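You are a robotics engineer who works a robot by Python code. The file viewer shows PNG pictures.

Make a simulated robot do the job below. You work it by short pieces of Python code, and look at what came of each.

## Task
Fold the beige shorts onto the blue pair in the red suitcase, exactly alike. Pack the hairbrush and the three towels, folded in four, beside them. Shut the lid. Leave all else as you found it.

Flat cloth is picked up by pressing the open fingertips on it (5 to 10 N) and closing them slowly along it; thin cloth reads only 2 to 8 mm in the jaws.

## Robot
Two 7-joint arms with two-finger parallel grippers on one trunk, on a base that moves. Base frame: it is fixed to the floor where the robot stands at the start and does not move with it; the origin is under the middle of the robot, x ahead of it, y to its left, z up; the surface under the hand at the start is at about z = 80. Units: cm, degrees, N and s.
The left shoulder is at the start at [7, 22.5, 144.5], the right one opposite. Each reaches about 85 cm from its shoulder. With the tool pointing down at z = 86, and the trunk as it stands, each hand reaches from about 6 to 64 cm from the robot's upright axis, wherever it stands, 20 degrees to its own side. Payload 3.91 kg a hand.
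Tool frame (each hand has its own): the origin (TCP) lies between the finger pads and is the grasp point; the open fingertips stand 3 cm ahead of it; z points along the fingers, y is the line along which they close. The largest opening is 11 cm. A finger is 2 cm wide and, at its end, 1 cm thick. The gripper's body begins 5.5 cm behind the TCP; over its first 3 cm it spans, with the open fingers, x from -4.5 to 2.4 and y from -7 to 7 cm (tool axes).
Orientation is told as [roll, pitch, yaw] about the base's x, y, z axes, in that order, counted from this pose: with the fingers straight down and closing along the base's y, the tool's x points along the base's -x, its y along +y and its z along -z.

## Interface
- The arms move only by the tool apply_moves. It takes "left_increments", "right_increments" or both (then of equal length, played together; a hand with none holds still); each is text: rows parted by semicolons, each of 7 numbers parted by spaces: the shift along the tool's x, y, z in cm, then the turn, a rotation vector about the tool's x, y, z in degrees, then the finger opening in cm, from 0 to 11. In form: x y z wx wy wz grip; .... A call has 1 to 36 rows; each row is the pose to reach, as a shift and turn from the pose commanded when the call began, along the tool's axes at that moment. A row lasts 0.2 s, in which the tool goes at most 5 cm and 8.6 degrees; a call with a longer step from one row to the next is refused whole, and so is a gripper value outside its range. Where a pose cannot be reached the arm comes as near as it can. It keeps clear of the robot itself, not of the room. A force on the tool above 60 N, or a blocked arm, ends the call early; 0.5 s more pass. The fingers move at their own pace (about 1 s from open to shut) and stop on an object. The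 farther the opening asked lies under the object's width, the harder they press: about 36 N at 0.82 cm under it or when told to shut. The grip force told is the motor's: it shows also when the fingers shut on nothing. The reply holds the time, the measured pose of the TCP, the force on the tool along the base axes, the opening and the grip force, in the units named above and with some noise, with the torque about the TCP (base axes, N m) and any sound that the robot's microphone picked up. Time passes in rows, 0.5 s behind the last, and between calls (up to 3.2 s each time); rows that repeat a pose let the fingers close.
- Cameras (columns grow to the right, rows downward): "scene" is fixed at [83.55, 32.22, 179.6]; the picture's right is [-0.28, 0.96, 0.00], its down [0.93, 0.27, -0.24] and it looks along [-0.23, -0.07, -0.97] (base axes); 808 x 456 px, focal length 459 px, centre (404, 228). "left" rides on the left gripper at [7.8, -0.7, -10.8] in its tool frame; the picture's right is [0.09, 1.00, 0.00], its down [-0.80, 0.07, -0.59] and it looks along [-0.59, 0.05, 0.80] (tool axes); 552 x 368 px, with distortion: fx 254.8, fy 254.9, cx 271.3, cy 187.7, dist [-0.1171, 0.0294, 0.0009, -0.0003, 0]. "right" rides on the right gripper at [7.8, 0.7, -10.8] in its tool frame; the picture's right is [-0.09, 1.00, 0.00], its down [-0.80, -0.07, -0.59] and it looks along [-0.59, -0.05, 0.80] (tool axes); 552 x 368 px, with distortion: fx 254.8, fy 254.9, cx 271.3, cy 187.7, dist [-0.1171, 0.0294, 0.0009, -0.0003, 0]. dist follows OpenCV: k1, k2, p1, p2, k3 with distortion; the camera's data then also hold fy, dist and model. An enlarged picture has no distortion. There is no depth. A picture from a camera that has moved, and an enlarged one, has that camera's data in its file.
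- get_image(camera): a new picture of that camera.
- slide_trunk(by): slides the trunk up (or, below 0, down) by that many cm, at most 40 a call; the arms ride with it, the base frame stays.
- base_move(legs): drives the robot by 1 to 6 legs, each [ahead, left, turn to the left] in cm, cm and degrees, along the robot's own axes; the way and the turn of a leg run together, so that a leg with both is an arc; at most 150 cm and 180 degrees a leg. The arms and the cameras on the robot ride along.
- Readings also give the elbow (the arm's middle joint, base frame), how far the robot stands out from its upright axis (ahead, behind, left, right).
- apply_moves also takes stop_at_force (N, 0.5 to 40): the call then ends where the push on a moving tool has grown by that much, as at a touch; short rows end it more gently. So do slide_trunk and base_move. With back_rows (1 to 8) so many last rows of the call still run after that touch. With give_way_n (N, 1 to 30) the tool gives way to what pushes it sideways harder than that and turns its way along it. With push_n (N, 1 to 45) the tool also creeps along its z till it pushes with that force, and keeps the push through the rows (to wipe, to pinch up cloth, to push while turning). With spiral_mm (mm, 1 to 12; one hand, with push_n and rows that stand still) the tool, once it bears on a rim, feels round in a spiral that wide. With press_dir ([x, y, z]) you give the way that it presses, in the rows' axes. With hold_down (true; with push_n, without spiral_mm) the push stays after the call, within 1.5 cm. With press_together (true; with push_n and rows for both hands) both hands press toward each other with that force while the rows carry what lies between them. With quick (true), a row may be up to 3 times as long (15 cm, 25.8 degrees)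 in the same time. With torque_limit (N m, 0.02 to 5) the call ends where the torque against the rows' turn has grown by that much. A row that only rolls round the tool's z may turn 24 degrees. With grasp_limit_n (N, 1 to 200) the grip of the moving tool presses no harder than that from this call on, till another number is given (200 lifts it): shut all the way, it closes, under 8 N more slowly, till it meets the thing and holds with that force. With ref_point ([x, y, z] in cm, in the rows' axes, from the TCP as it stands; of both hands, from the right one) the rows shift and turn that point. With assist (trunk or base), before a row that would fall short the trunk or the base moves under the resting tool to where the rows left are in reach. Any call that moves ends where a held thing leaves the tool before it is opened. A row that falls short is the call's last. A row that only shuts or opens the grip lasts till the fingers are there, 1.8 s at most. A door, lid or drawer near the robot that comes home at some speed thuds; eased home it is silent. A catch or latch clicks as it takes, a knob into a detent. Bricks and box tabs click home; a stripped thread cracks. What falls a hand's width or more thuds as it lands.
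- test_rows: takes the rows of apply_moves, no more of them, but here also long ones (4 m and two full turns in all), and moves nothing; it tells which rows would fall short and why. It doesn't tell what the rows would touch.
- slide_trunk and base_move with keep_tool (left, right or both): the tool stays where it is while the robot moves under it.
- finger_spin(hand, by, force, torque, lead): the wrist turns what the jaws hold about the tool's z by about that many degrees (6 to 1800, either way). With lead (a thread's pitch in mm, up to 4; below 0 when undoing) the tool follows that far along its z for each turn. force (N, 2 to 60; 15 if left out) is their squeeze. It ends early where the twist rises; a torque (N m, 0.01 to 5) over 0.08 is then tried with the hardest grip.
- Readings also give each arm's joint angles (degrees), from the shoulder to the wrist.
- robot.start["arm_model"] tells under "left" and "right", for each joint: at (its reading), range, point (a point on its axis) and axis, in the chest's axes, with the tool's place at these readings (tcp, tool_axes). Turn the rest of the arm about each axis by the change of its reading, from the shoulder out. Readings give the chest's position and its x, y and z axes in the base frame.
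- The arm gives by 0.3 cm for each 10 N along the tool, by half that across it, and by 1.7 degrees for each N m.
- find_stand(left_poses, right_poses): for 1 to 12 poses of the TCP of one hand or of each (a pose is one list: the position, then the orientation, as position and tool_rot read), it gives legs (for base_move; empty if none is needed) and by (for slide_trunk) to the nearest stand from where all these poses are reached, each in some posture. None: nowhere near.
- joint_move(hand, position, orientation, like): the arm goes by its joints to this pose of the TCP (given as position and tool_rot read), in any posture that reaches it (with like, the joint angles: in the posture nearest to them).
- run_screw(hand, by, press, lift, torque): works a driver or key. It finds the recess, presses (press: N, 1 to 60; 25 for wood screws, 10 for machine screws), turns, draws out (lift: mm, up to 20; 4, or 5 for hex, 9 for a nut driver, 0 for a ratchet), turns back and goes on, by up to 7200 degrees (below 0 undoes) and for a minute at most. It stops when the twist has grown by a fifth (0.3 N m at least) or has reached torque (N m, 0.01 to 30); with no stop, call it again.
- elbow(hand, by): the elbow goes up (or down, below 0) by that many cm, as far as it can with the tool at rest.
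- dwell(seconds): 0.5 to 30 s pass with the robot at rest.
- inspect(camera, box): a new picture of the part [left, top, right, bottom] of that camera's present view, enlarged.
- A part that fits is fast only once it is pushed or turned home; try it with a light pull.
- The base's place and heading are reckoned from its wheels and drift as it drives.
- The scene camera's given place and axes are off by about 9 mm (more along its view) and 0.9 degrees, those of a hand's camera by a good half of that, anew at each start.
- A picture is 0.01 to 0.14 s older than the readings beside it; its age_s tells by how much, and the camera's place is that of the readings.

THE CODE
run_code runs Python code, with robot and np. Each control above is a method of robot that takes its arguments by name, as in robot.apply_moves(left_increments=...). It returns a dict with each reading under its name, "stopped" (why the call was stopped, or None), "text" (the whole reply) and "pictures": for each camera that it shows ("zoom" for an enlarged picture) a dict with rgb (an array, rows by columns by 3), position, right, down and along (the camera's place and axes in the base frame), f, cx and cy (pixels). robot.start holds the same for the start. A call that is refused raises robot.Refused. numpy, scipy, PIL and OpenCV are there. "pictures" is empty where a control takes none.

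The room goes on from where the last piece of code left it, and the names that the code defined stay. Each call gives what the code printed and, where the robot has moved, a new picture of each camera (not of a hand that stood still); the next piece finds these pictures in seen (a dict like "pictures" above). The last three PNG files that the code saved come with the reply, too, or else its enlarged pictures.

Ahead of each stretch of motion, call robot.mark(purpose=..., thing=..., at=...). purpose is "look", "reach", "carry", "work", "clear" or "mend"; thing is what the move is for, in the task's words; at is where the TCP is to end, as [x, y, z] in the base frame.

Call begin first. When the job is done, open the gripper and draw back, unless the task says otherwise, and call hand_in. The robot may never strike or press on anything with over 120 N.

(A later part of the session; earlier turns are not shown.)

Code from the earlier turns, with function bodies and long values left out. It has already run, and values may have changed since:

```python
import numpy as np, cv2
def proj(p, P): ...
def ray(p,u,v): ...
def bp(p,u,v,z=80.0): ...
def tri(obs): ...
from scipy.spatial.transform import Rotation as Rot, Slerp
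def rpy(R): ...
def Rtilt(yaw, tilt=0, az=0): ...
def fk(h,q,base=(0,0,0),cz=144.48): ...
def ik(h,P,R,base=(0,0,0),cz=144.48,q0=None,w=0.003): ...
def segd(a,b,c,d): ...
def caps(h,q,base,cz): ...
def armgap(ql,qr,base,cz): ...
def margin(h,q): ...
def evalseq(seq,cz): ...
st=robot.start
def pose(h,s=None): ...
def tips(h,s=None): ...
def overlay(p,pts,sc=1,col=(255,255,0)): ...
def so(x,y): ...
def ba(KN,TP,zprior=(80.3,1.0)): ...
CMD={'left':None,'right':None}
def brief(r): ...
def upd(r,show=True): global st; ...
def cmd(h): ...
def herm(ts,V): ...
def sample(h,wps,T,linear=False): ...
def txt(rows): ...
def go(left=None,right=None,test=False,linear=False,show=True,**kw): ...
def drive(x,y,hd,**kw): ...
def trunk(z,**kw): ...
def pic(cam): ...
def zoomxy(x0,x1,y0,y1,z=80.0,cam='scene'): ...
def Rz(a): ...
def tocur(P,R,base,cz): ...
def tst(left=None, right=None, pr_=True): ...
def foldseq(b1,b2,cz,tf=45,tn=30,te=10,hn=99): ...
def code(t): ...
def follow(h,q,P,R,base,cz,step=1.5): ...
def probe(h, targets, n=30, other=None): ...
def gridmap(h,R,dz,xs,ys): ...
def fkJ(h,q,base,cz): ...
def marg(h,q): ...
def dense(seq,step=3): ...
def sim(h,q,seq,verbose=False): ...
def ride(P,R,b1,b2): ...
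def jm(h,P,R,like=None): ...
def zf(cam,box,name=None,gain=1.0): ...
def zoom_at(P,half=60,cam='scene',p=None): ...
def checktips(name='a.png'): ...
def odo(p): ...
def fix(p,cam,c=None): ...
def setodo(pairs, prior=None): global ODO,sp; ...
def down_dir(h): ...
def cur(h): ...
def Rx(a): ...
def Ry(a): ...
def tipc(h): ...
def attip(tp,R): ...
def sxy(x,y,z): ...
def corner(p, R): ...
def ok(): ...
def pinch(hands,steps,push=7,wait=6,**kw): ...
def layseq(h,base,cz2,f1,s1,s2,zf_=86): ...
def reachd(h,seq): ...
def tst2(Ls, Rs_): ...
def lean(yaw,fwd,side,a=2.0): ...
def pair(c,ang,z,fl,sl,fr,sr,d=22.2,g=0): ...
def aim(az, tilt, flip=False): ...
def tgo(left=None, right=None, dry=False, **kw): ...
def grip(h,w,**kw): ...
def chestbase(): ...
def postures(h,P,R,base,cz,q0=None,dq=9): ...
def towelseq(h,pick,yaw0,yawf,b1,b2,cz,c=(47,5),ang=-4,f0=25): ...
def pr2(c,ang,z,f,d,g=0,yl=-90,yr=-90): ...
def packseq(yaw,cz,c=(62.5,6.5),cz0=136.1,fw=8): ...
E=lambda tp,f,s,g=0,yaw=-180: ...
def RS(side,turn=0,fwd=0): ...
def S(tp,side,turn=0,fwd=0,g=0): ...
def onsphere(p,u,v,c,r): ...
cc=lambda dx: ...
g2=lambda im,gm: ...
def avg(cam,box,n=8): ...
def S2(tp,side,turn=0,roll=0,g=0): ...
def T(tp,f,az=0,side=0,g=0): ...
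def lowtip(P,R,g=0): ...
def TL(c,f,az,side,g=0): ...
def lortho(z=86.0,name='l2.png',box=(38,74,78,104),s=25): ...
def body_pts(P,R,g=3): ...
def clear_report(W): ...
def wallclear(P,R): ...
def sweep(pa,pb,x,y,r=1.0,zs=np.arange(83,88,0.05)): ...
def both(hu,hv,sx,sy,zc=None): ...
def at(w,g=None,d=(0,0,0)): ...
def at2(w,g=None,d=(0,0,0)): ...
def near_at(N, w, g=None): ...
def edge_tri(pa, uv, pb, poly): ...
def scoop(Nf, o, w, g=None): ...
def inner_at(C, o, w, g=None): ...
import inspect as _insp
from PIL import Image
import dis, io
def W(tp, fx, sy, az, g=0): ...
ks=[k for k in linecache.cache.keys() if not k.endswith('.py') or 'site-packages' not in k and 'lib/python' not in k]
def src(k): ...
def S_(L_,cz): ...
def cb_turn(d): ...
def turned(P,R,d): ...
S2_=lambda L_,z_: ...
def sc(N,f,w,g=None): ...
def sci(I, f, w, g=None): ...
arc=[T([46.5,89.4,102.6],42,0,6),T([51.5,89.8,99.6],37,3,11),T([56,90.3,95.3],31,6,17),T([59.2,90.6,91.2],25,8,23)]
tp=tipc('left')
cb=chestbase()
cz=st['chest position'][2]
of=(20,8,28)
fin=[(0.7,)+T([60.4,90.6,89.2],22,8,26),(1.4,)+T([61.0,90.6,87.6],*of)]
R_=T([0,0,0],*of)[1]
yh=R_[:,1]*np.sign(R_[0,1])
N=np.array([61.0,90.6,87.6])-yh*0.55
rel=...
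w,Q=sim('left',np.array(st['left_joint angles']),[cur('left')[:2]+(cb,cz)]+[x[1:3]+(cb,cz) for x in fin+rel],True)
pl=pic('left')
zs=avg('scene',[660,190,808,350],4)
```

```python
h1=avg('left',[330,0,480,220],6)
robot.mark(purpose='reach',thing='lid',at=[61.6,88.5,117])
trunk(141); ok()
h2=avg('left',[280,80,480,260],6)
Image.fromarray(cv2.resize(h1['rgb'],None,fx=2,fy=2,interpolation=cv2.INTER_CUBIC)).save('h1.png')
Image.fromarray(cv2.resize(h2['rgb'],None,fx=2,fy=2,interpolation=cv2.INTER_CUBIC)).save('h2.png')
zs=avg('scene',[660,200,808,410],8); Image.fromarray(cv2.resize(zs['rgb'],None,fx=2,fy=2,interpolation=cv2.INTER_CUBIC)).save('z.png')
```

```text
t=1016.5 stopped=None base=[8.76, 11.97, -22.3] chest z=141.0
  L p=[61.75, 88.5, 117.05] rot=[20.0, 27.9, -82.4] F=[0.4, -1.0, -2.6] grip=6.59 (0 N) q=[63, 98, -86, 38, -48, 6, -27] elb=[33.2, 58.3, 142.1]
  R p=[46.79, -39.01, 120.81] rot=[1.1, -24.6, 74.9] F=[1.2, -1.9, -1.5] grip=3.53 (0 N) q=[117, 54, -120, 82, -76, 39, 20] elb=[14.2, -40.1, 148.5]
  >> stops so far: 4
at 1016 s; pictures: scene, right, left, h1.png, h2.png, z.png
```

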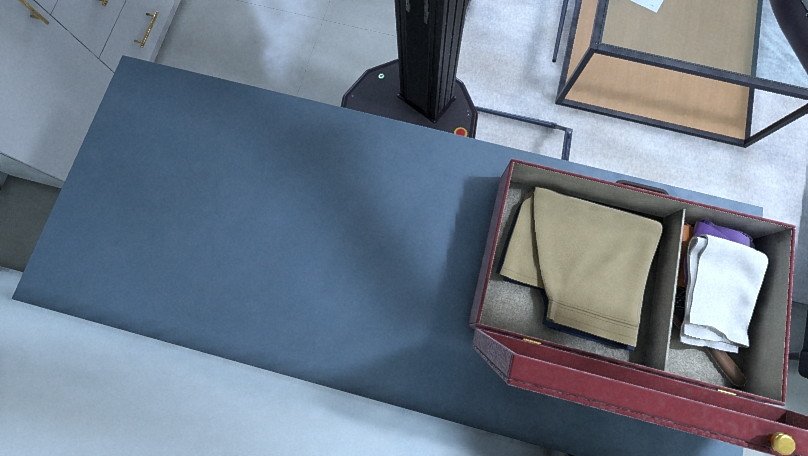

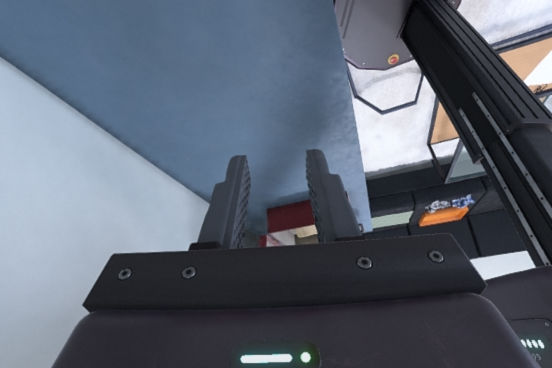

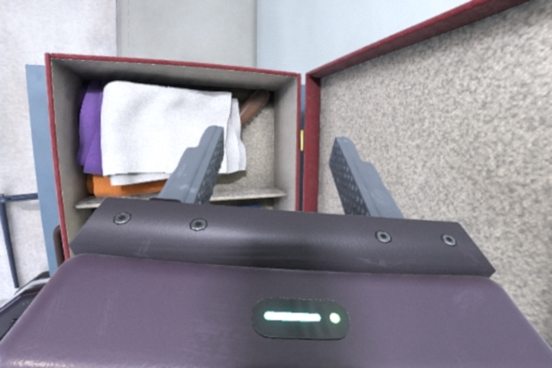

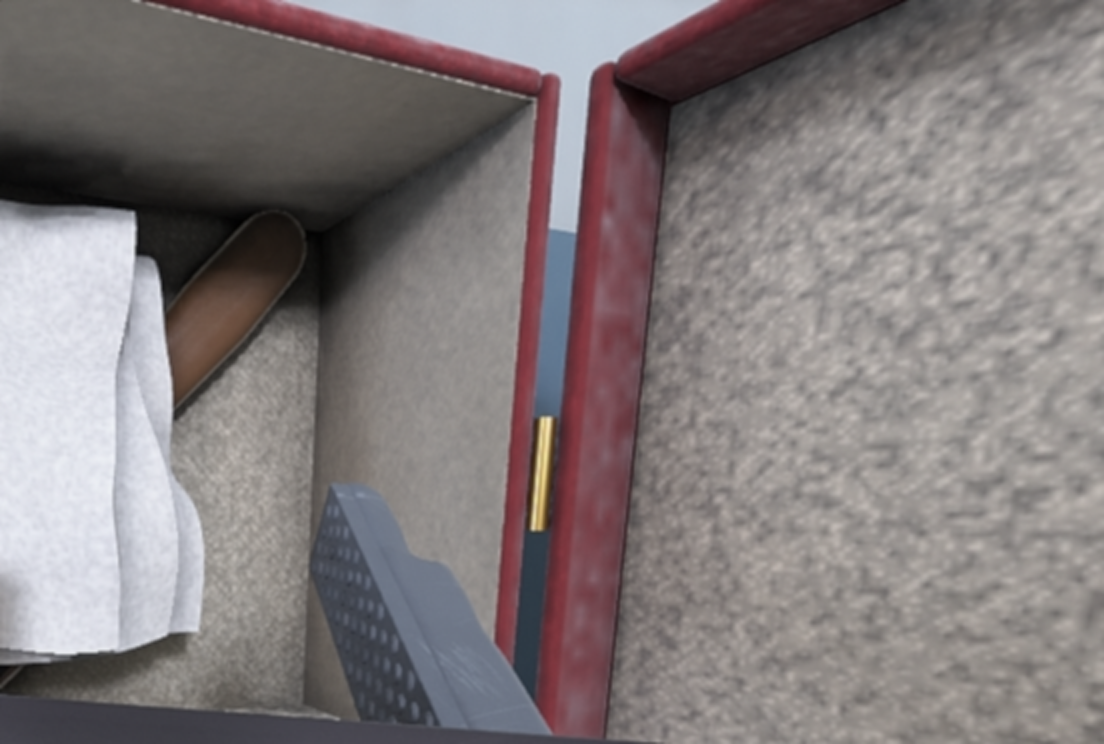

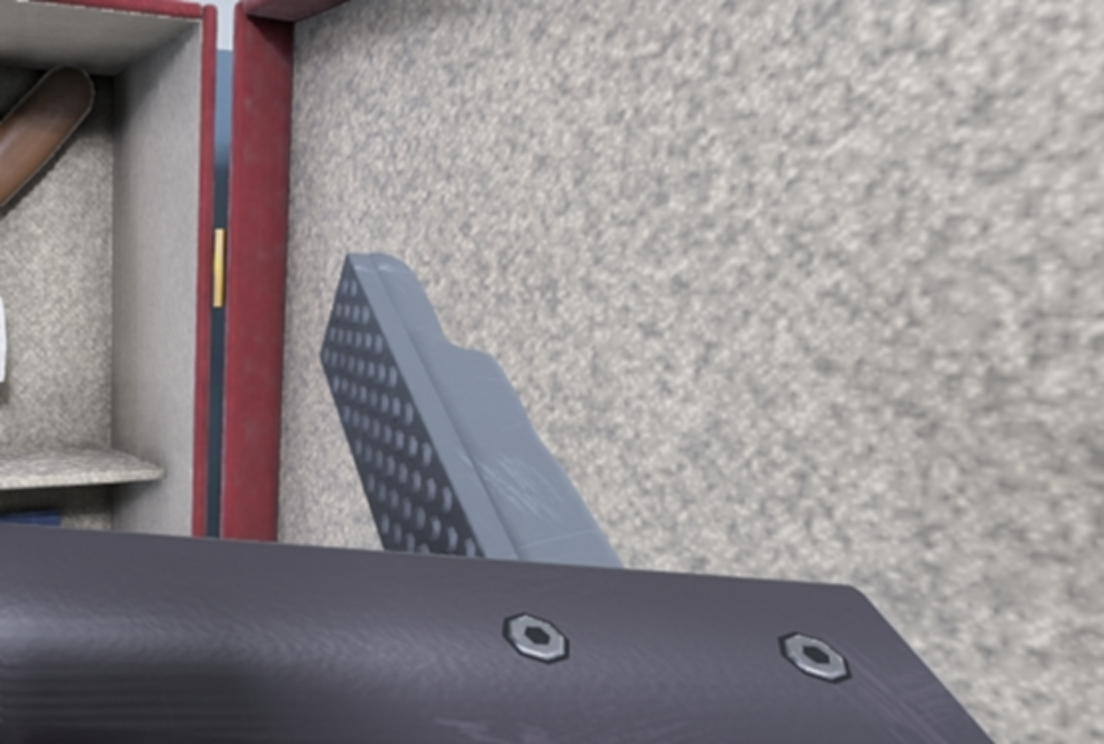

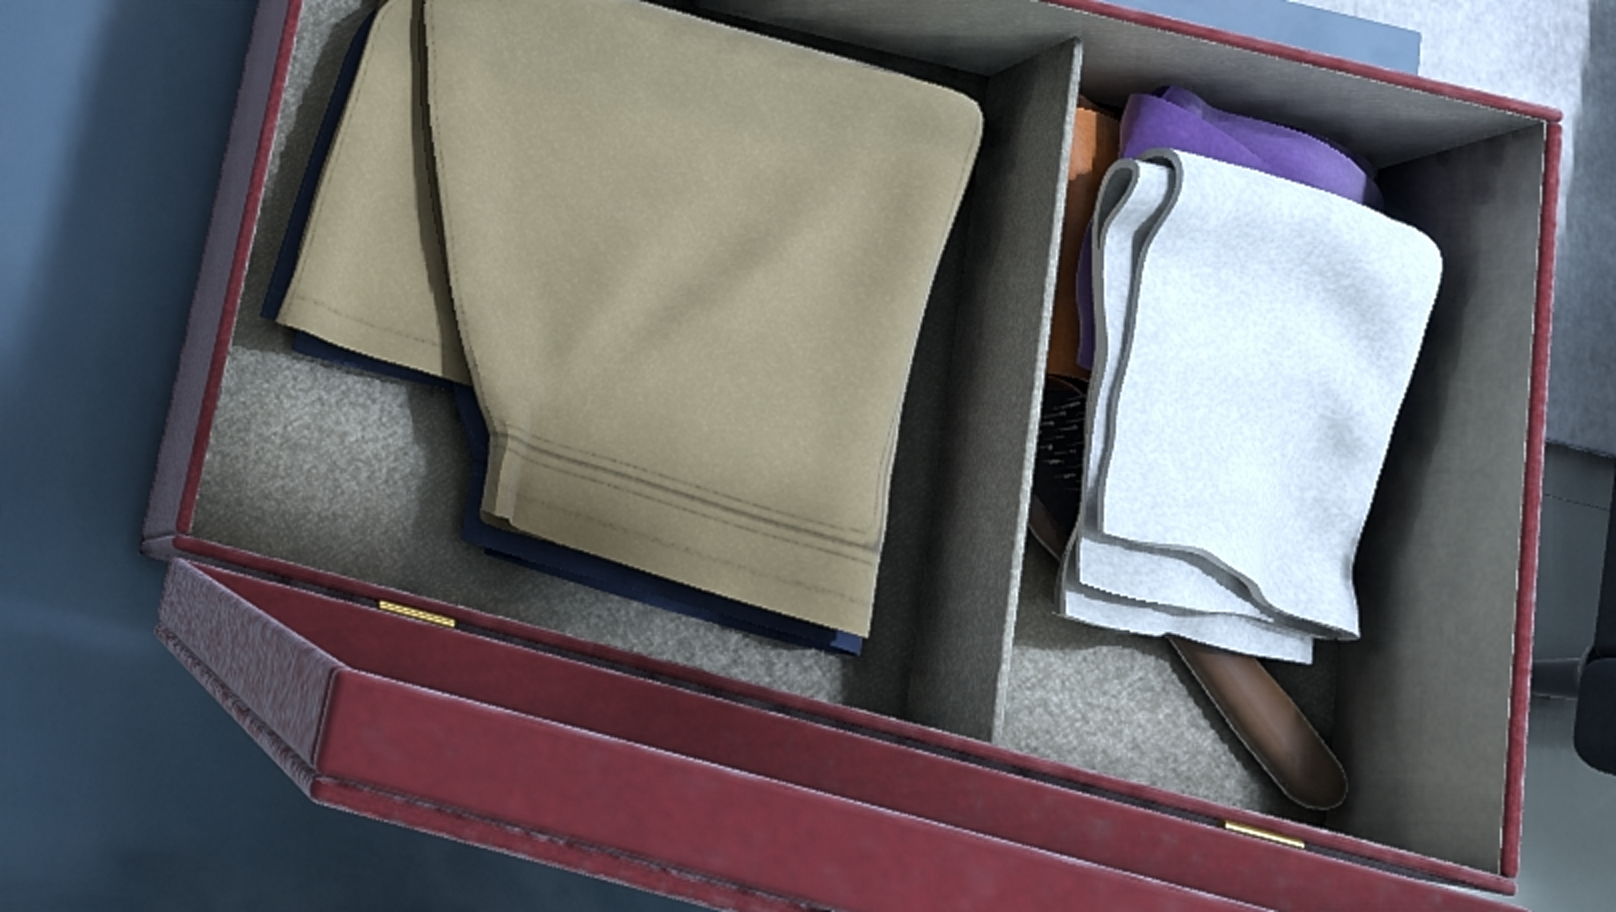

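```python
print('barrel +y end',tri([(h1,546/2,417/2),(h2,220/2,229/2)])); print('barrel -y end',tri([(h1,538/2,530/2),(h2,218/2,306/2)]))
print('rim far corner',tri([(h1,550/2,78/2),(h2,209/2,9/2)]))
for zz in (90.5,91,91.5): print(zz,[bp(zs,u/2,v/2,zz).round(2).tolist() for u,v in ((379,604),(455,623),(1226,826),(1304,844))])
print([bp(zs,u/2,v/2,z_).round(1).tolist() for u,v,z_ in ((1101,535,85.6),(1080,580,85.0),(1063,612,84.3))])
zt=avg('scene',[672,310,732,365],8); Image.fromarray(cv2.resize(g2(zt['rgb'],1.3),None,fx=1.3,fy=1.3,interpolation=cv2.INTER_CUBIC)).save('a.png')
zk=avg('scene',[745,405,808,456],8); Image.fromarray(cv2.resize(zk['rgb'],None,fx=1.5,fy=1.5,interpolation=cv2.INTER_CUBIC)).save('k.png')
```

```text
barrel +y end (array([75.42285877, 93.65036508, 91.48043913]), [np.float64(0.00751641453523592), np.float64(0.007516414535252725)])
barrel -y end (array([75.51423589, 90.41991909, 91.6021627 ]), [np.float64(0.013852517307870594), np.float64(0.013852517307894198)])
rim far corner (array([ 74.33028989, 102.45764072,  91.2884768 ]), [np.float64(0.030915393223668847), np.float64(0.030915393223692366)])
90.5 [[77.03, 54.53, 90.5], [76.84, 57.89, 90.5], [75.4, 91.29, 90.5], [75.15, 94.58, 90.5]]
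91 [[77.06, 54.41, 91.0], [76.88, 57.75, 91.0], [75.44, 90.97, 91.0], [75.2, 94.23, 91.0]]
91.5 [[77.1, 54.28, 91.5], [76.91, 57.61, 91.5], [75.48, 90.64, 91.5], [75.24, 93.89, 91.5]]
[[63.8, 87.1, 85.6], [66.0, 86.8, 85.0], [67.6, 86.7, 84.3]]
at 1016 s; pictures: a.png, k.png
```

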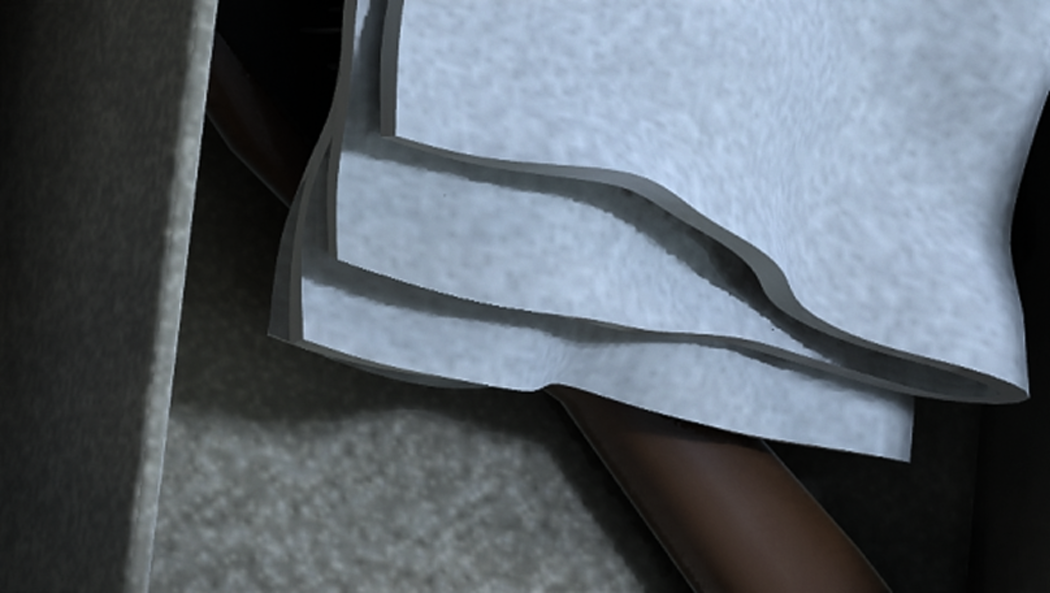

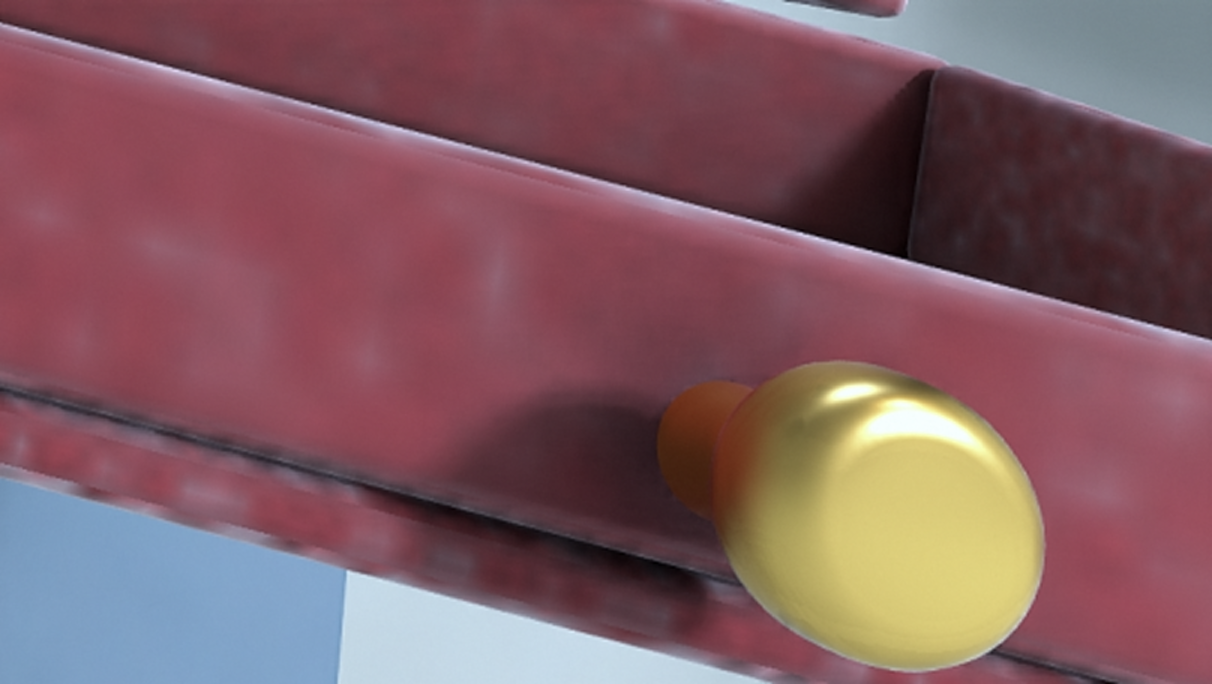

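```python
ah=np.array([-0.044,1,0]); ah/=np.linalg.norm(ah); eh=np.array([ah[1],-ah[0],0]); H0=np.array([76.25,74.3,91.2])
def lidax(th):
    t=np.radians(th); return -np.cos(t)*eh+np.sin(t)*np.array([0,0,1.]), np.sin(t)*eh+np.cos(t)*np.array([0,0,1.])
KR,KT,KA=37.5,2.2,0.0
def knob(th):
    r,t=lidax(th); return H0+KR*r+KT*t+KA*ah
def KP(th,psi,chi,g=3,back=0.,deep=0.9,out=0.):
    r,t=lidax(th); p,c=np.radians([psi,chi])
    d=np.cos(p)*(np.cos(c)*ah+np.sin(c)*t)-np.sin(p)*r
    y=np.cos(c)*t-np.sin(c)*ah; x=np.cross(y,d)
    if x@r<0: x,y=-x,-y
    R=np.column_stack([x,y,d]); return (knob(th)+out*r+d*(deep-3-back),R,g)
cb=chestbase(); q0=np.array(st['left_joint angles'])
print(np.round(KP(97,35,25)[1],2),np.round(T([0,0,0],0,-25,55)[1],2))
for cz in (141,134):
 for psi,c0,c1 in ((35,25,-25),(35,25,0),(40,28,-35)):
    arcs=[KP(th,psi,c0+(c1-c0)*(97-th)/97) for th in (97,85,70,55,40,25,12,0)]
    seq=[cur('left')[:2]+(cb,141.0),T([66,75,128],12,-8,42)[:2]+(cb,141.0),KP(97,psi,c0,back=7)[:2]+(cb,cz)]+[a[:2]+(cb,cz) for a in arcs]
    w,Q=sim('left',q0,seq,cz==141 and c1==-25); print(cz,psi,c0,c1,w)
```

```text
[[ 0.32  0.92  0.24]
 [ 0.53 -0.38  0.75]
 [ 0.78 -0.11 -0.61]] [[ 0.24  0.91  0.35]
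 [ 0.52 -0.42  0.74]
 [ 0.82  0.   -0.57]]
     [ 61.8  88.5 117. ] [ 62.  97. -82.  34. -50.   4. -31.] 24 j4 elb [ 35.  55. 142.]
     [ 65.1  73.1 130.2] [ 62. 111. -57.  81. -75. -28. -23.] 9 j5 elb [ 28.  56. 146.]
     [ 80.8  67.7 133.7] [ 72.  73. -35.  49. -67. -73. -66.] 17 j5 elb [ 45.  49. 140.]
     [ 82.5  73.  129.4] [ 72.  72. -43.  37. -46. -63. -82.] 27 j4 elb [ 45.  49. 139.]
     [ 74.6  72.6 129.9] [ 50.  92. -40.  66. -67. -53. -34.] 17 j5 elb [ 37.  54. 142.]
     [ 64.9  72.1 128.2] [ 47. 115. -60.  94. -63. -44.   6.] 21 j5 elb [ 28.  55. 149.]
     [ 55.9  71.7 124.1] [ 51. 129. -80. 112. -47. -49.  24.] 18 j2 elb [ 22.  54. 152.]
     [ 48.2  71.3 117.9] [  46.  135. -101.  120.  -12.  -55.   28.] 12 j2 elb [ 20.  53. 155.]
     [ 42.4  71.1 109.9] [  34.  120. -123.  115.   34.  -60.   32.] 24 j3 elb [ 27.  55. 152.]
     [ 39.1  71.  101.9] [  32.   97. -139.  101.   55.  -67.   49.] 8 j3 elb [ 34.  55. 142.]
     [37.7 71.  94.1] [  24.   77. -142.   84.   46.  -76.   85.] 5 j3 elb [ 37.  53. 133.]
141 35 25 -25 (1.2, 'j5', '10/42')
141 35 25 0 (-14.5, 'reach', '35/42')
141 40 28 -35 (0.0, 'j3', '37/42')
134 35 25 -25 (-12.1, 'reach', '10/42')
134 35 25 0 (-12.1, 'reach', '10/42')
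134 40 28 -35 (-8.3, 'torso', '40/42')
at 1016 s; pictures: none, as the robot has not moved
```

```python
import time
def arcseq(p,ths=(97,85,70,55,40,25,12,0)):
    return [KP(th,np.interp(th,[0,50,97],[p[2],p[1],p[0]]),np.interp(th,[0,50,97],[p[5],p[4],p[3]])) for th in ths]
def ev(p,cz,verbose=False):
    pre=KP(97,p[0],p[3],back=8)
    mid=T([69,76,127],16,-8,46)
    seq=[cur('left')[:2]+(cb,141.0),mid[:2]+(cb,cz),pre[:2]+(cb,cz)]+[a[:2]+(cb,cz) for a in arcseq(p)]
    return sim('left',q0,seq,verbose)[0]
t0=time.time(); res=[]
rng=np.random.default_rng(0)
while time.time()-t0<45:
    p=[rng.uniform(28,40),rng.uniform(30,65),rng.uniform(35,75),rng.uniform(20,35),rng.uniform(-15,30),rng.uniform(-30,10)]; cz=float(rng.choice([138,141]))
    w=ev(p,cz); res.append((w[0],w[1:],np.round(p),cz))
res.sort(key=lambda r:-r[0]); print(len(res))
for r in res[:8]: print(r)
print(ev(res[0][2],res[0][3],True))
```

```text
303
(7.2, ('j5', '38/42'), array([ 29.,  31.,  44.,  22.,  21., -24.]), 141.0)
(5.4, ('j3', '39/41'), array([ 28.,  32.,  36.,  29.,  20., -27.]), 141.0)
(0.0, ('j3', '34/41'), array([ 29.,  44.,  35.,  31.,  23., -24.]), 141.0)
(0.0, ('j3', '34/41'), array([ 34.,  40.,  44.,  30.,  16., -22.]), 141.0)
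(0.0, ('j3', '37/42'), array([ 31.,  35.,  43.,  26.,   8., -22.]), 138.0)
(0.0, ('j3', '35/41'), array([ 36.,  39.,  43.,  29.,   7., -23.]), 141.0)
(0.0, ('j3', '36/41'), array([ 38.,  34.,  47.,  32.,  -3., -27.]), 141.0)
(0.0, ('j3', '37/42'), array([ 38.,  33.,  50.,  22.,   2., -29.]), 141.0)
     [ 61.8  88.5 117. ] [ 62.  97. -82.  34. -50.   4. -31.] 24 j4 elb [ 35.  55. 142.]
     [ 67.9  74.1 129. ] [ 63. 110. -62.  80. -64. -30. -26.] 20 j5 elb [ 29.  56. 146.]
     [ 80.7  66.3 133.4] [ 71.  74. -43.  54. -69. -75. -55.] 15 j5 elb [ 44.  49. 139.]
     [ 82.5  72.9 129.2] [ 72.  74. -52.  41. -44. -63. -75.] 31 j4 elb [ 45.  49. 139.]
     [ 74.5  72.5 129.7] [ 54.  96. -52.  73. -60. -53. -33.] 24 j5 elb [ 35.  55. 143.]
     [ 64.6  72.1 128. ] [ 50. 121. -71. 102. -43. -49.  -7.] 26 j2 elb [ 25.  55. 150.]
     [ 55.5  71.7 123.7] [ 38. 133. -93. 117.   2. -57.  -6.] 14 j2 elb [ 23.  53. 156.]
     [ 47.9  71.3 117.5] [  23.  124. -109.  117.   42.  -64.   -1.] 23 j2 elb [ 28.  53. 155.]
     [ 42.2  71.1 109.6] [  19.  106. -124.  108.   67.  -67.   14.] 17 j5 elb [ 33.  55. 147.]
     [ 38.9  71.1 101.8] [  15.   87. -134.   93.   77.  -71.   38.] 7 j5 elb [ 36.  54. 138.]
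     [37.4 71.2 94. ] [   5.   69. -133.   72.   72.  -76.   68.] 12 j5 elb [ 35.  52. 129.]
(6.6, 'j5', '38/42')
at 1016 s; pictures: none, as the robot has not moved
```

```python
t0=time.time(); res=[]
while time.time()-t0<30:
    p=[rng.uniform(27,36),rng.uniform(26,42),rng.uniform(26,45),rng.uniform(18,30),rng.uniform(-10,30),rng.uniform(-48,-25)]; cz=float(rng.choice([138,141]))
    w=ev(p,cz); res.append((w[0],w[1:],np.round(p),cz))
res.sort(key=lambda r:-r[0]); print(len(res))
for r in res[:6]: print(r)
print(ev(res[0][2],res[0][3],True))
def KY(th,pitch,yaw,g=3,back=0.,deep=0.9,cam=1):
    # fingers point +x and down by pitch, closing along the hinge axis (yawed by yaw)
    R=Rz(yaw+2.5)@Ry(-(90-pitch))@Rtilt(0 if cam==1 else 180); return (knob(th)+R[:,2]*(deep-3-back),R,g)
print(np.round(KY(97,30,0)[1],2))
for pt0,y0,pt1,y1 in ((25,15,45,15),(30,20,50,20),(20,10,40,10)):
    arcs=[KY(th,pt1+(pt0-pt1)*th/97,y1+(y0-y1)*th/97) for th in (97,85,70,55,40,25,12,0)]
    seq=[cur('left')[:2]+(cb,141.0),T([66,76,126],40,-35,36)[:2]+(cb,141.0),KY(97,pt0,y0,back=8)[:2]+(cb,141.0)]+[a[:2]+(cb,141.0) for a in arcs]
    print(pt0,y0,pt1,y1,sim('left',q0,seq,pt0==25)[0])
```

```text
476
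(9.6, ('j3', '40/41'), array([ 27.,  27.,  35.,  27.,  17., -33.]), 141.0)
(9.0, ('j5', '25/41'), array([ 30.,  28.,  33.,  29.,  -9., -28.]), 141.0)
(8.9, ('j5', '11/42'), array([ 28.,  30.,  44.,  24.,  18., -26.]), 141.0)
(8.9, ('j5', '11/42'), array([ 28.,  28.,  29.,  25.,   3., -29.]), 141.0)
(8.8, ('j5', '11/42'), array([ 27.,  29.,  37.,  24.,   8., -28.]), 141.0)
(8.3, ('j3', '40/41'), array([ 27.,  27.,  42.,  27.,   1., -32.]), 141.0)
     [ 61.8  88.5 117. ] [ 62.  97. -82.  34. -50.   4. -31.] 24 j4 elb [ 35.  55. 142.]
     [ 67.9  74.1 129. ] [ 63. 110. -62.  80. -64. -30. -26.] 20 j5 elb [ 29.  56. 146.]
     [ 79.9  66.4 133.2] [ 66.  80. -43.  62. -69. -69. -53.] 15 j5 elb [ 42.  51. 140.]
     [ 82.3  72.9 129.2] [ 65.  78. -50.  48. -44. -59. -73.] 38 j4 elb [ 43.  51. 139.]
     [ 74.4  72.5 129.6] [ 51.  99. -54.  77. -55. -52. -33.] 29 j5 elb [ 34.  55. 144.]
     [ 64.6  72.  127.9] [ 49. 120. -72. 102. -43. -54.  -6.] 27 j2 elb [ 26.  55. 150.]
     [ 55.6  71.6 123.6] [ 39. 130. -89. 116. -10. -63.   3.] 17 j2 elb [ 24.  53. 155.]
     [ 48.1  71.2 117.5] [  29.  126. -103.  119.   15.  -70.   17.] 21 j2 elb [ 27.  53. 155.]
     [ 42.4  71.  109.7] [  25.  115. -117.  114.   33.  -69.   36.] 30 j4 elb [ 30.  55. 151.]
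     [ 39.1  71.  102. ] [  24.  100. -129.  103.   46.  -66.   56.] 18 j3 elb [ 34.  55. 144.]
     [37.6 71.2 94.3] [  19.   81. -136.   86.   51.  -66.   84.] 11 j3 elb [ 36.  54. 135.]
(10.6, 'j5', '10/41')
[[-0.5  -0.04  0.87]
 [-0.02  1.    0.04]
 [-0.87  0.   -0.5 ]]
     [ 61.8  88.5 117. ] [ 62.  97. -82.  34. -50.   4. -31.] 24 j4 elb [ 35.  55. 142.]
     [ 63.6  76.  127.9] [ 70. 126. -84.  73. -29.  32. -55.] 21 j2 elb [ 20.  56. 147.]
     [ 74.3  71.8 132.4] [126. 118. -97.  80. -45. -14.  74.] 29 j2 elb [ 26.  56. 133.]
     [ 81.2  74.  129. ] [ 128.  105. -113.   61.  -33.   -5.   76.] 34 j3 elb [ 32.  56. 137.]
     [ 73.4  73.7 129.7] [126. 119. -99.  76. -45. -12.  71.] 28 j2 elb [ 26.  56. 133.]
     [ 63.8  73.3 128.3] [123. 134. -89.  90. -54. -12.  71.] 13 j2 elb [ 19.  54. 130.]
     [ 54.9  72.9 124.3] [126. 147. -85.  97. -62. -10.  65.] -11 reach elb [ 13.  51. 127.]
25 15 45 15 (-11.9, 'reach', '40/54')
30 20 50 20 (-11.1, 'reach', '40/54')
20 10 40 10 (-11.7, 'reach', '38/53')
at 1016 s; pictures: none, as the robot has not moved
```

```python
pk=[29,28,35,27,14,-31]
print(ev(pk,141.0))
mid=T([69,76,127],16,-8,46,5.5); pre=KP(97,pk[0],pk[3],g=5.5,back=8)
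# clearance of the hand to the open lid on the way
def lid_dist(P_,R_,g,th=97):
    r,t=lidax(th); pts=[P_+R_@[x,y,z] for x in(-4.5,2.4) for y in(-7,0,7) for z in(-5.5,-9)]+[P_+R_@[x,s_*(g/2+k),z] for x in(-1,1) for s_ in(-1,1) for k in (0,1) for z in(3,0)]+[P_+R_@[7.8,-0.7,-10.8]]
    q=np.array(pts)-H0; a=q@r; b=q@t
    return np.hypot(np.maximum(a-35.4,0),np.maximum(np.maximum(-b,b-4.6),0)).min()
print([round(lid_dist(x[0],x[1],5.5),1) for x in dense([cur('left')[:2]+(cb,141.),mid[:2]+(cb,141.),pre[:2]+(cb,141.)],2)])
robot.mark(purpose='reach',thing='lid',at=[round(float(v),1) for v in pre[0]])
tgo([(1.9,)+mid]); ok()
k1=pic('left'); print(proj(k1,knob(97)))
u,v=proj(k1,knob(97)); k1z=avg('left',[int(max(0,u-60)),int(max(0,v-45)),int(min(552,u+60)),int(min(368,v+45))],4); Image.fromarray(cv2.resize(k1z['rgb'],None,fx=2,fy=2,interpolation=cv2.INTER_CUBIC)).save('k1.png')
```

```text
(9.5, 'j5', '10/41')
[np.float64(12.2), np.float64(11.8), np.float64(11.4), np.float64(11.0), np.float64(10.6), np.float64(10.2), np.float64(9.8), np.float64(9.4), np.float64(9.0), np.float64(8.6), np.float64(8.2), np.float64(6.9), np.float64(5.6), np.float64(4.4), np.float64(3.6), np.float64(3.1), np.float64(3.4), np.float64(4.0), np.float64(4.7)]
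t=1019.0 stopped=None base=[8.76, 11.97, -22.3] chest z=141.0
  L p=[67.69, 74.26, 129.2] rot=[16.2, 45.9, -97.7] F=[1.6, -1.4, -3.3] grip=5.47 (0 N) q=[62, 111, -62, 82, -63, -28, -24] elb=[27.7, 59.2, 146.0]
  R p=[46.77, -39.02, 120.92] rot=[1.0, -24.5, 74.9] F=[2.2, -1.3, 0.0] grip=3.53 (0 N) q=[117, 54, -120, 82, -77, 39, 20] elb=[14.2, -40.1, 148.5]
  >> left joints allow a turn about the tool's z of: [200.0, -200.0] | stops so far: 4
[455.98073957 134.36148569]
at 1019 s; pictures: scene, left, k1.png
```

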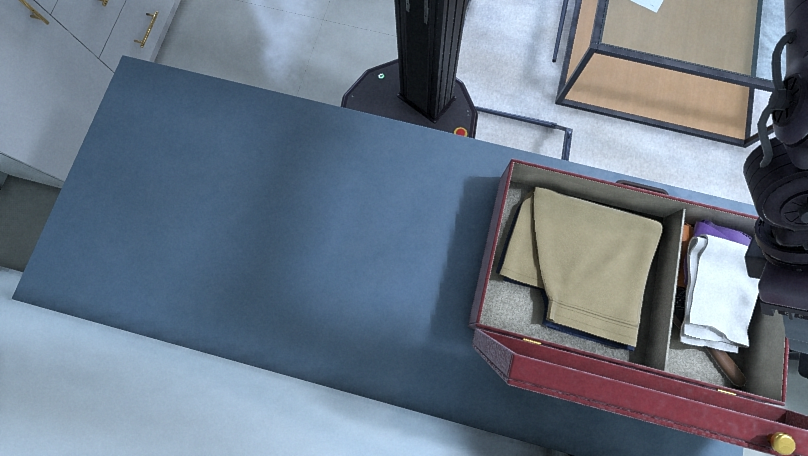

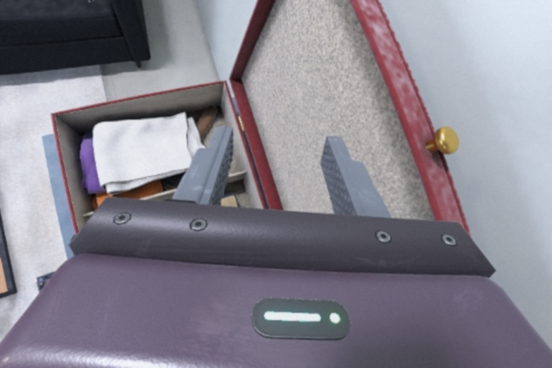

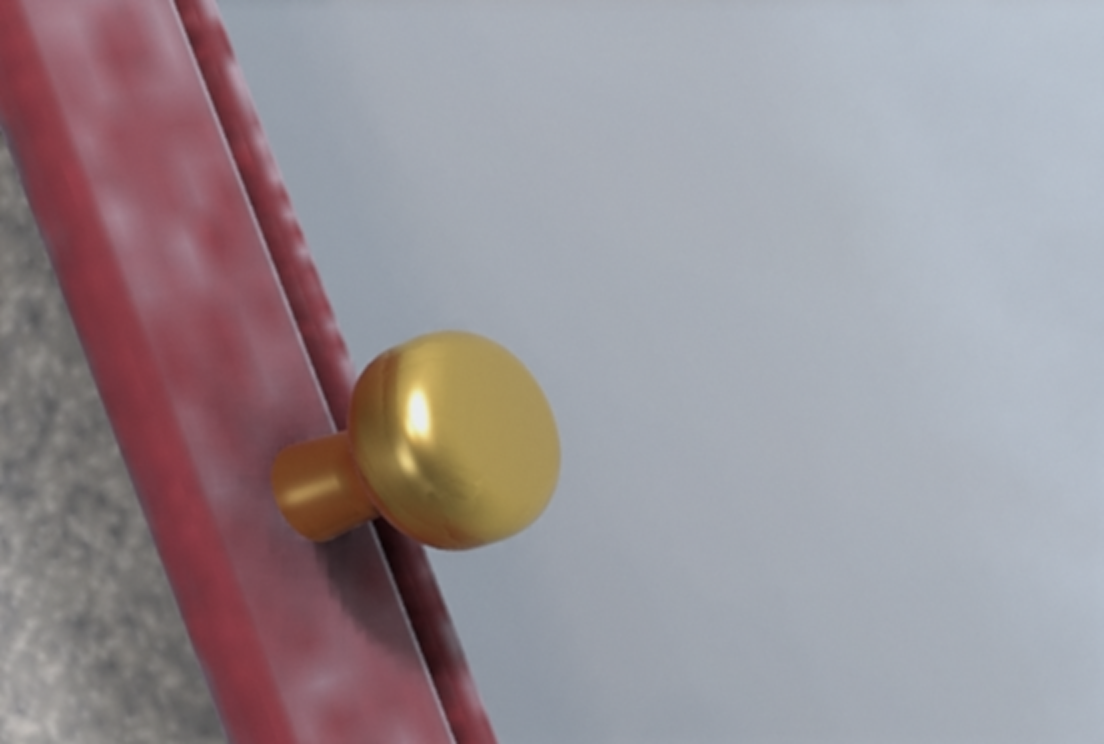

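```python
K1,e=tri([(k1z,455/2,440/2),(zk,880/1.5,515/1.5)]); F1,e2=tri([(k1z,305/2,490/2),(zk,725/1.5,448/1.5)])
print(K1.round(2),e,F1.round(2),e2,np.linalg.norm(K1-F1))
print('head dia',np.linalg.norm(K1-k1z['position'])*np.arccos(ray(k1z,455/2,331/2)@ray(k1z,455/2,549/2)))
v=K1-F1; print('axis',(v/np.linalg.norm(v)).round(3))
for X in (K1,F1):
    q=X-H0; print([round(float(q@a),2) for a in lidax(97)+(ah,)])
```

```text
[ 82.03  74.26 127.89] [np.float64(0.08766072003452023), np.float64(0.08766072003453076)] [ 81.87  74.28 126.32] [np.float64(0.11809877835038496), np.float64(0.11809877835039476)] 1.5760800388207465
head dia 2.125103546368825
axis [ 0.104 -0.011  0.994]
[37.12, 1.26, -0.29]
[35.55, 1.29, -0.27]
at 1019 s; pictures: none, as the robot has not moved
```

```python
TH0=96.2; q=K1-H0; KR,KT,KA=[float(q@a) for a in lidax(TH0)+(ah,)]; print(KR,KT,KA)
pre=KP(TH0,pk[0],pk[3],g=4.6,back=5,deep=1.1,out=0.4); via=KP(TH0,pk[0]+6,pk[3],g=5,back=6,deep=1.1,out=1.0)
via=(via[0]+[-4,3,0],via[1],5)
print([round(lid_dist(x[0],x[1],5.0,TH0),1) for x in dense([cur('left')[:2]+(cb,141.),via[:2]+(cb,141.),pre[:2]+(cb,141.)],1.5)])
robot.mark(purpose='reach',thing='lid',at=[round(float(v),1) for v in pre[0]])
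tgo([(1.2,)+via,(2.2,)+pre]); ok()
k2=pic('left'); u,v=proj(k2,K1); print(u,v)
k2z=avg('left',[int(u-75),int(max(0,v-50)),int(u+75),int(v+50)],4); Image.fromarray(cv2.resize(k2z['rgb'],None,fx=2,fy=2,interpolation=cv2.INTER_CUBIC)).save('k2.png'); print(np.array(proj(k2z,K1))*2)
```

```text
37.09951000593624 1.7796941516814127 -0.29078017281413027
[np.float64(8.0), np.float64(7.0), np.float64(6.0), np.float64(5.2), np.float64(4.6), np.float64(4.2), np.float64(4.1), np.float64(4.4), np.float64(4.0), np.float64(3.7), np.float64(3.4), np.float64(3.1)]
t=1022.3 stopped=None base=[8.77, 11.95, -22.3] chest z=141.0
  L p=[79.82, 68.83, 132.18] rot=[-10.3, 57.8, -123.5] F=[0.5, -1.8, -2.2] grip=4.57 (0 N) q=[63, 82, -42, 60, -65, -63, -55] elb=[40.3, 55.0, 139.6]
  R p=[46.84, -39.13, 120.93] rot=[1.0, -24.5, 74.8] F=[1.3, -2.5, -1.0] grip=3.53 (0 N) q=[117, 55, -120, 82, -77, 38, 21] elb=[14.1, -40.1, 148.5]
  >> left joints allow a turn about the tool's z of: [120.0, -360.0] | stops so far: 4
278.95074373658815 128.826146550415
[556.08263564 389.17537654]
at 1022 s; pictures: scene, left, k2.png
```

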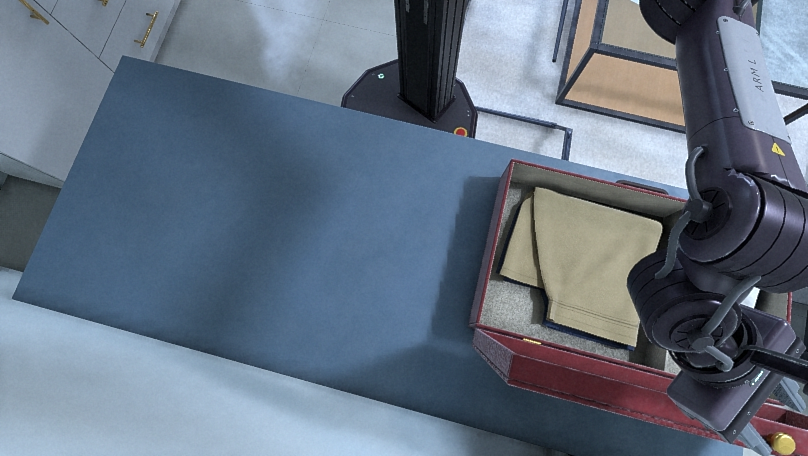

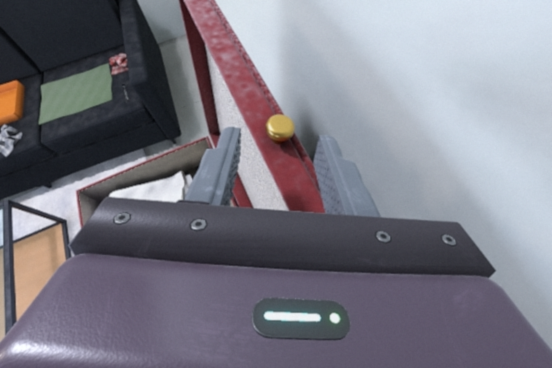

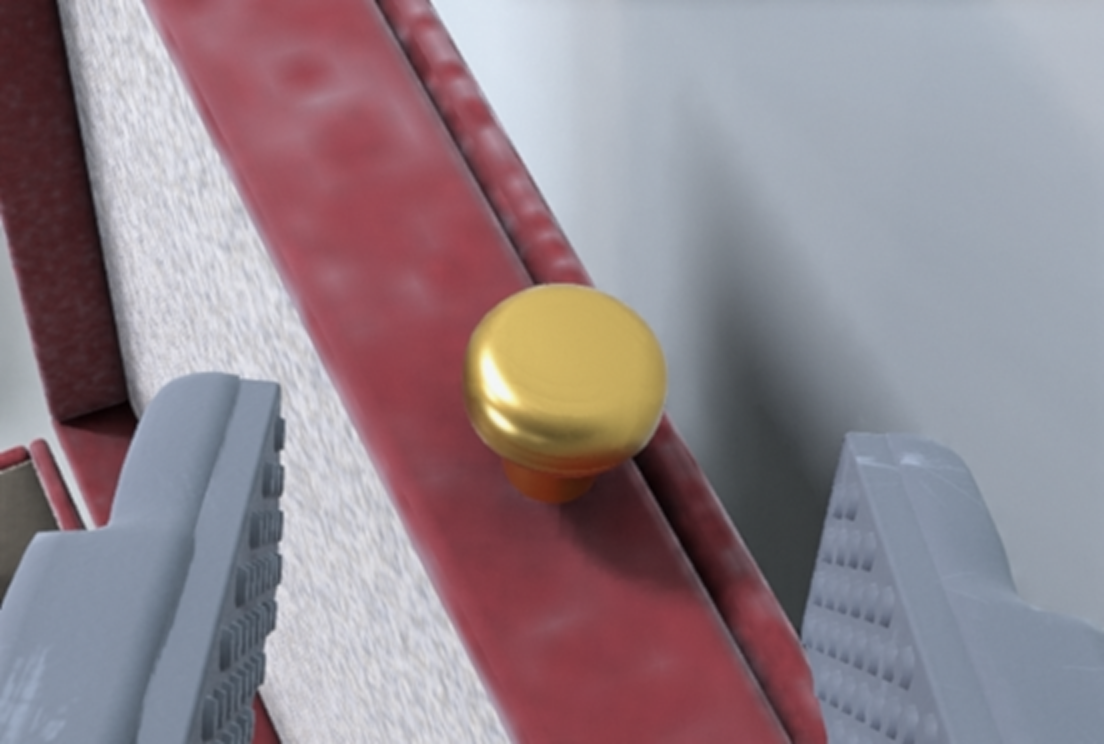

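```python
K2,e=tri([(k1z,455/2,440/2),(k2z,566/2,380/2)]); K3,e3=tri([(k1z,455/2,440/2),(k2z,566/2,380/2),(zk,880/1.5,515/1.5)])
print(K2.round(2),e,K3.round(2),e3)
print('dia',np.linalg.norm(K2-k2z['position'])*np.arccos(ray(k2z,465/2,378/2)@ray(k2z,667/2,378/2)))
print('cmd-meas',(CMD['left'][0]-pose('left')[0]).round(2))
K=(K2+K3)/2; q=K-H0; KR,KT,KA=[float(q@a) for a in lidax(TH0)+(ah,)]; print(KR,KT,KA)
def AP(th,g=2.0,**kw):
    kw.setdefault('deep',1.1); kw.setdefault('out',0.4)
    return KP(th,np.interp(th,[0,50,97],[pk[2],pk[1],pk[0]]),np.interp(th,[0,50,97],[pk[5],pk[4],pk[3]]),g,**kw)
P0,R0=cur('left')[:2]; rows=[]
for th in (TH0,90,80,70,60,50,40,30,20,10,0):
    P_,R_,_=AP(th); rows.append(list(R0.T@(P_-P0))+list(np.degrees(Rot.from_matrix(R0.T@R_).as_rotvec()))+[4.6])
print(robot.test_rows(left_increments=txt(np.array(rows)))['text'])
```

```text
[ 82.18  74.34 127.86] [np.float64(0.005927584194229936), np.float64(0.00592758419422544)] [ 82.09  74.28 127.89] [np.float64(0.057124930005562666), np.float64(0.08766124789310978), np.float64(0.12959820383095064)]
dia 2.157319390889033
cmd-meas [ 0.13 -0.04 -0.27]
37.097637902082255 1.8835596289198013 -0.24681709174816363
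every row is in reach
at 1022 s; pictures: scene
```

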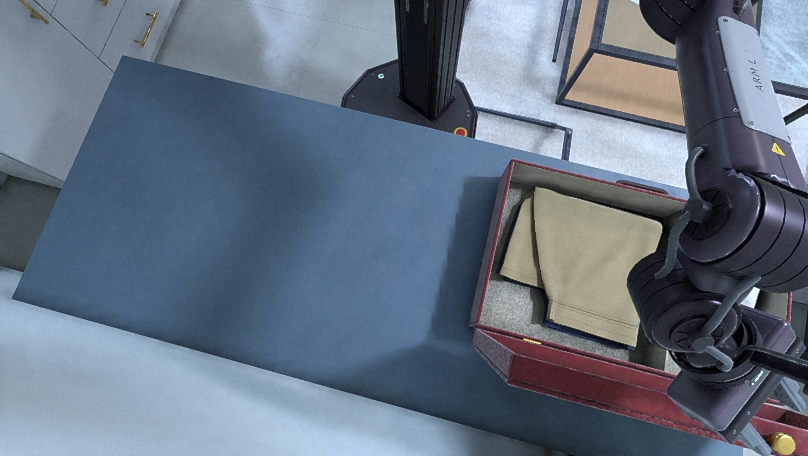

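```python
CMD['left']=None
g0=AP(TH0,3.6)
robot.mark(purpose='reach',thing='lid',at=[round(float(v),1) for v in g0[0]])
tgo([(1.6,)+g0],linear=True); ok()
P_,R_=pose('left'); print('knob in tool',((K-P_)@R_).round(2),(g0[0]-P_).round(2))
k3z=avg('left',[204,95,354,195],4); Image.fromarray(cv2.resize(k3z['rgb'],None,fx=2,fy=2,interpolation=cv2.INTER_CUBIC)).save('k2.png'); print(np.array(proj(k3z,K))*2)
zk2=avg('scene',[735,395,808,456],4); Image.fromarray(zk2['rgb']).save('k.png')
```

```text
Traceback (most recent call last):
  File "code361", line 4, in <module>
    tgo([(1.6,)+g0],linear=True); ok()
    ~~~^^^^^^^^^^^^^^^^^^^^^^^^^
  File "code86", line 18, in tgo
    if 'every row' not in t: raise RuntimeError(t)
                             ^^^^^^^^^^^^^^^^^^^^^
RuntimeError: left hand would fall short: row 10, 11, 12, 13, 14, 15, 16 (row 10: the arm is stretched; short by 0.2 cm and 5.0 degrees; no clear posture reaches the last pose from here; it does with the base 7.1 cm ahead and 7.1 to the left; it does with the tool turned by [21.0, -21.0, 0.0] degrees about the base axes; with assist the robot looks for a place from which the rows are in reach)
at 1022 s; pictures: scene
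```

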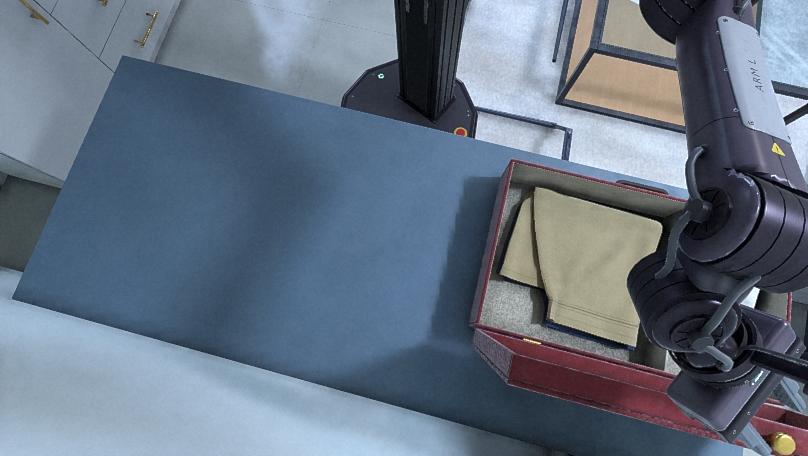

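```python
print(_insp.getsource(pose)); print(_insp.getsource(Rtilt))
for n_ in ('R0','P0','rows','e','q','K','K1','K2','K3','F1','H0','v','u','mid','pre','via','res','p','t0','W0','W1','W2','o','of','N','A','B','C','D','L','d'):
    users=[k for k,f in globals().items() if hasattr(f,'__code__') and f.__code__.co_filename.startswith('code') and any(i.opname=='LOAD_GLOBAL' and i.argval==n_ for c_ in [f.__code__]+[x for x in f.__code__.co_consts if hasattr(x,'co_code')] for i in dis.get_instructions(c_))]
    if users: print(n_,users)
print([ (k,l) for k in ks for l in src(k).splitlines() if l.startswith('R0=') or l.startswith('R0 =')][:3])
```

```text
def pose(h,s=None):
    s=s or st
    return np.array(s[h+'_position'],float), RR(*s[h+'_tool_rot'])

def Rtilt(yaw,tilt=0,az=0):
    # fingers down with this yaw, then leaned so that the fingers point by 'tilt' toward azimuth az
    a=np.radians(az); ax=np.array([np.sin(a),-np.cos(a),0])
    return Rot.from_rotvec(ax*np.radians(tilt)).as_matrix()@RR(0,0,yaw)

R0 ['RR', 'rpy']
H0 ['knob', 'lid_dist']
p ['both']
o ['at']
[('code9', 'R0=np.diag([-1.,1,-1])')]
at 1022 s; pictures: none, as the robot has not moved
```

```python
R0=np.diag([-1.,1,-1]); CMD['left']=None
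g0=AP(TH0,3.6); P_,R_=pose('left')
ang=np.degrees(np.linalg.norm(Rot.from_matrix(R_.T@g0[1]).as_rotvec())); print(ang,np.linalg.norm(g0[0]-P_)); assert ang<3
robot.mark(purpose='reach',thing='lid',at=[round(float(v),1) for v in g0[0]])
tgo([(1.6,)+g0],linear=True); ok()
P_,R_=pose('left'); print('knob in tool',((K-P_)@R_).round(2),(g0[0]-P_).round(2))
k3z=avg('left',[204,95,354,195],4); Image.fromarray(cv2.resize(k3z['rgb'],None,fx=2,fy=2,interpolation=cv2.INTER_CUBIC)).save('k2.png'); print(np.array(proj(k3z,K))*2)
zk2=avg('scene',[735,395,808,456],4); Image.fromarray(zk2['rgb']).save('k.png')
```

```text
0.36900245690871547 5.235375102119631
t=1024.5 stopped=None base=[8.77, 11.94, -22.2] chest z=141.0
  L p=[81.52, 72.91, 129.27] rot=[-10.0, 57.8, -122.7] F=[1.2, -2.2, -2.3] grip=3.56 (0 N) q=[63, 80, -46, 50, -50, -58, -67] elb=[41.1, 54.3, 138.9]
  R p=[46.84, -39.14, 120.93] rot=[1.0, -24.5, 74.8] F=[1.1, -2.4, -0.5] grip=3.53 (0 N) q=[117, 55, -120, 82, -77, 38, 21] elb=[14.1, -40.1, 148.5]
  >> left joints allow a turn about the tool's z of: [120.0, -360.0] | stops so far: 4
knob in tool [-0.37  0.11  2.03] [ 0.08 -0.11  0.  ]
[555.28298279 496.95550322]
at 1025 s; pictures: scene, left, k2.png, k.png
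```

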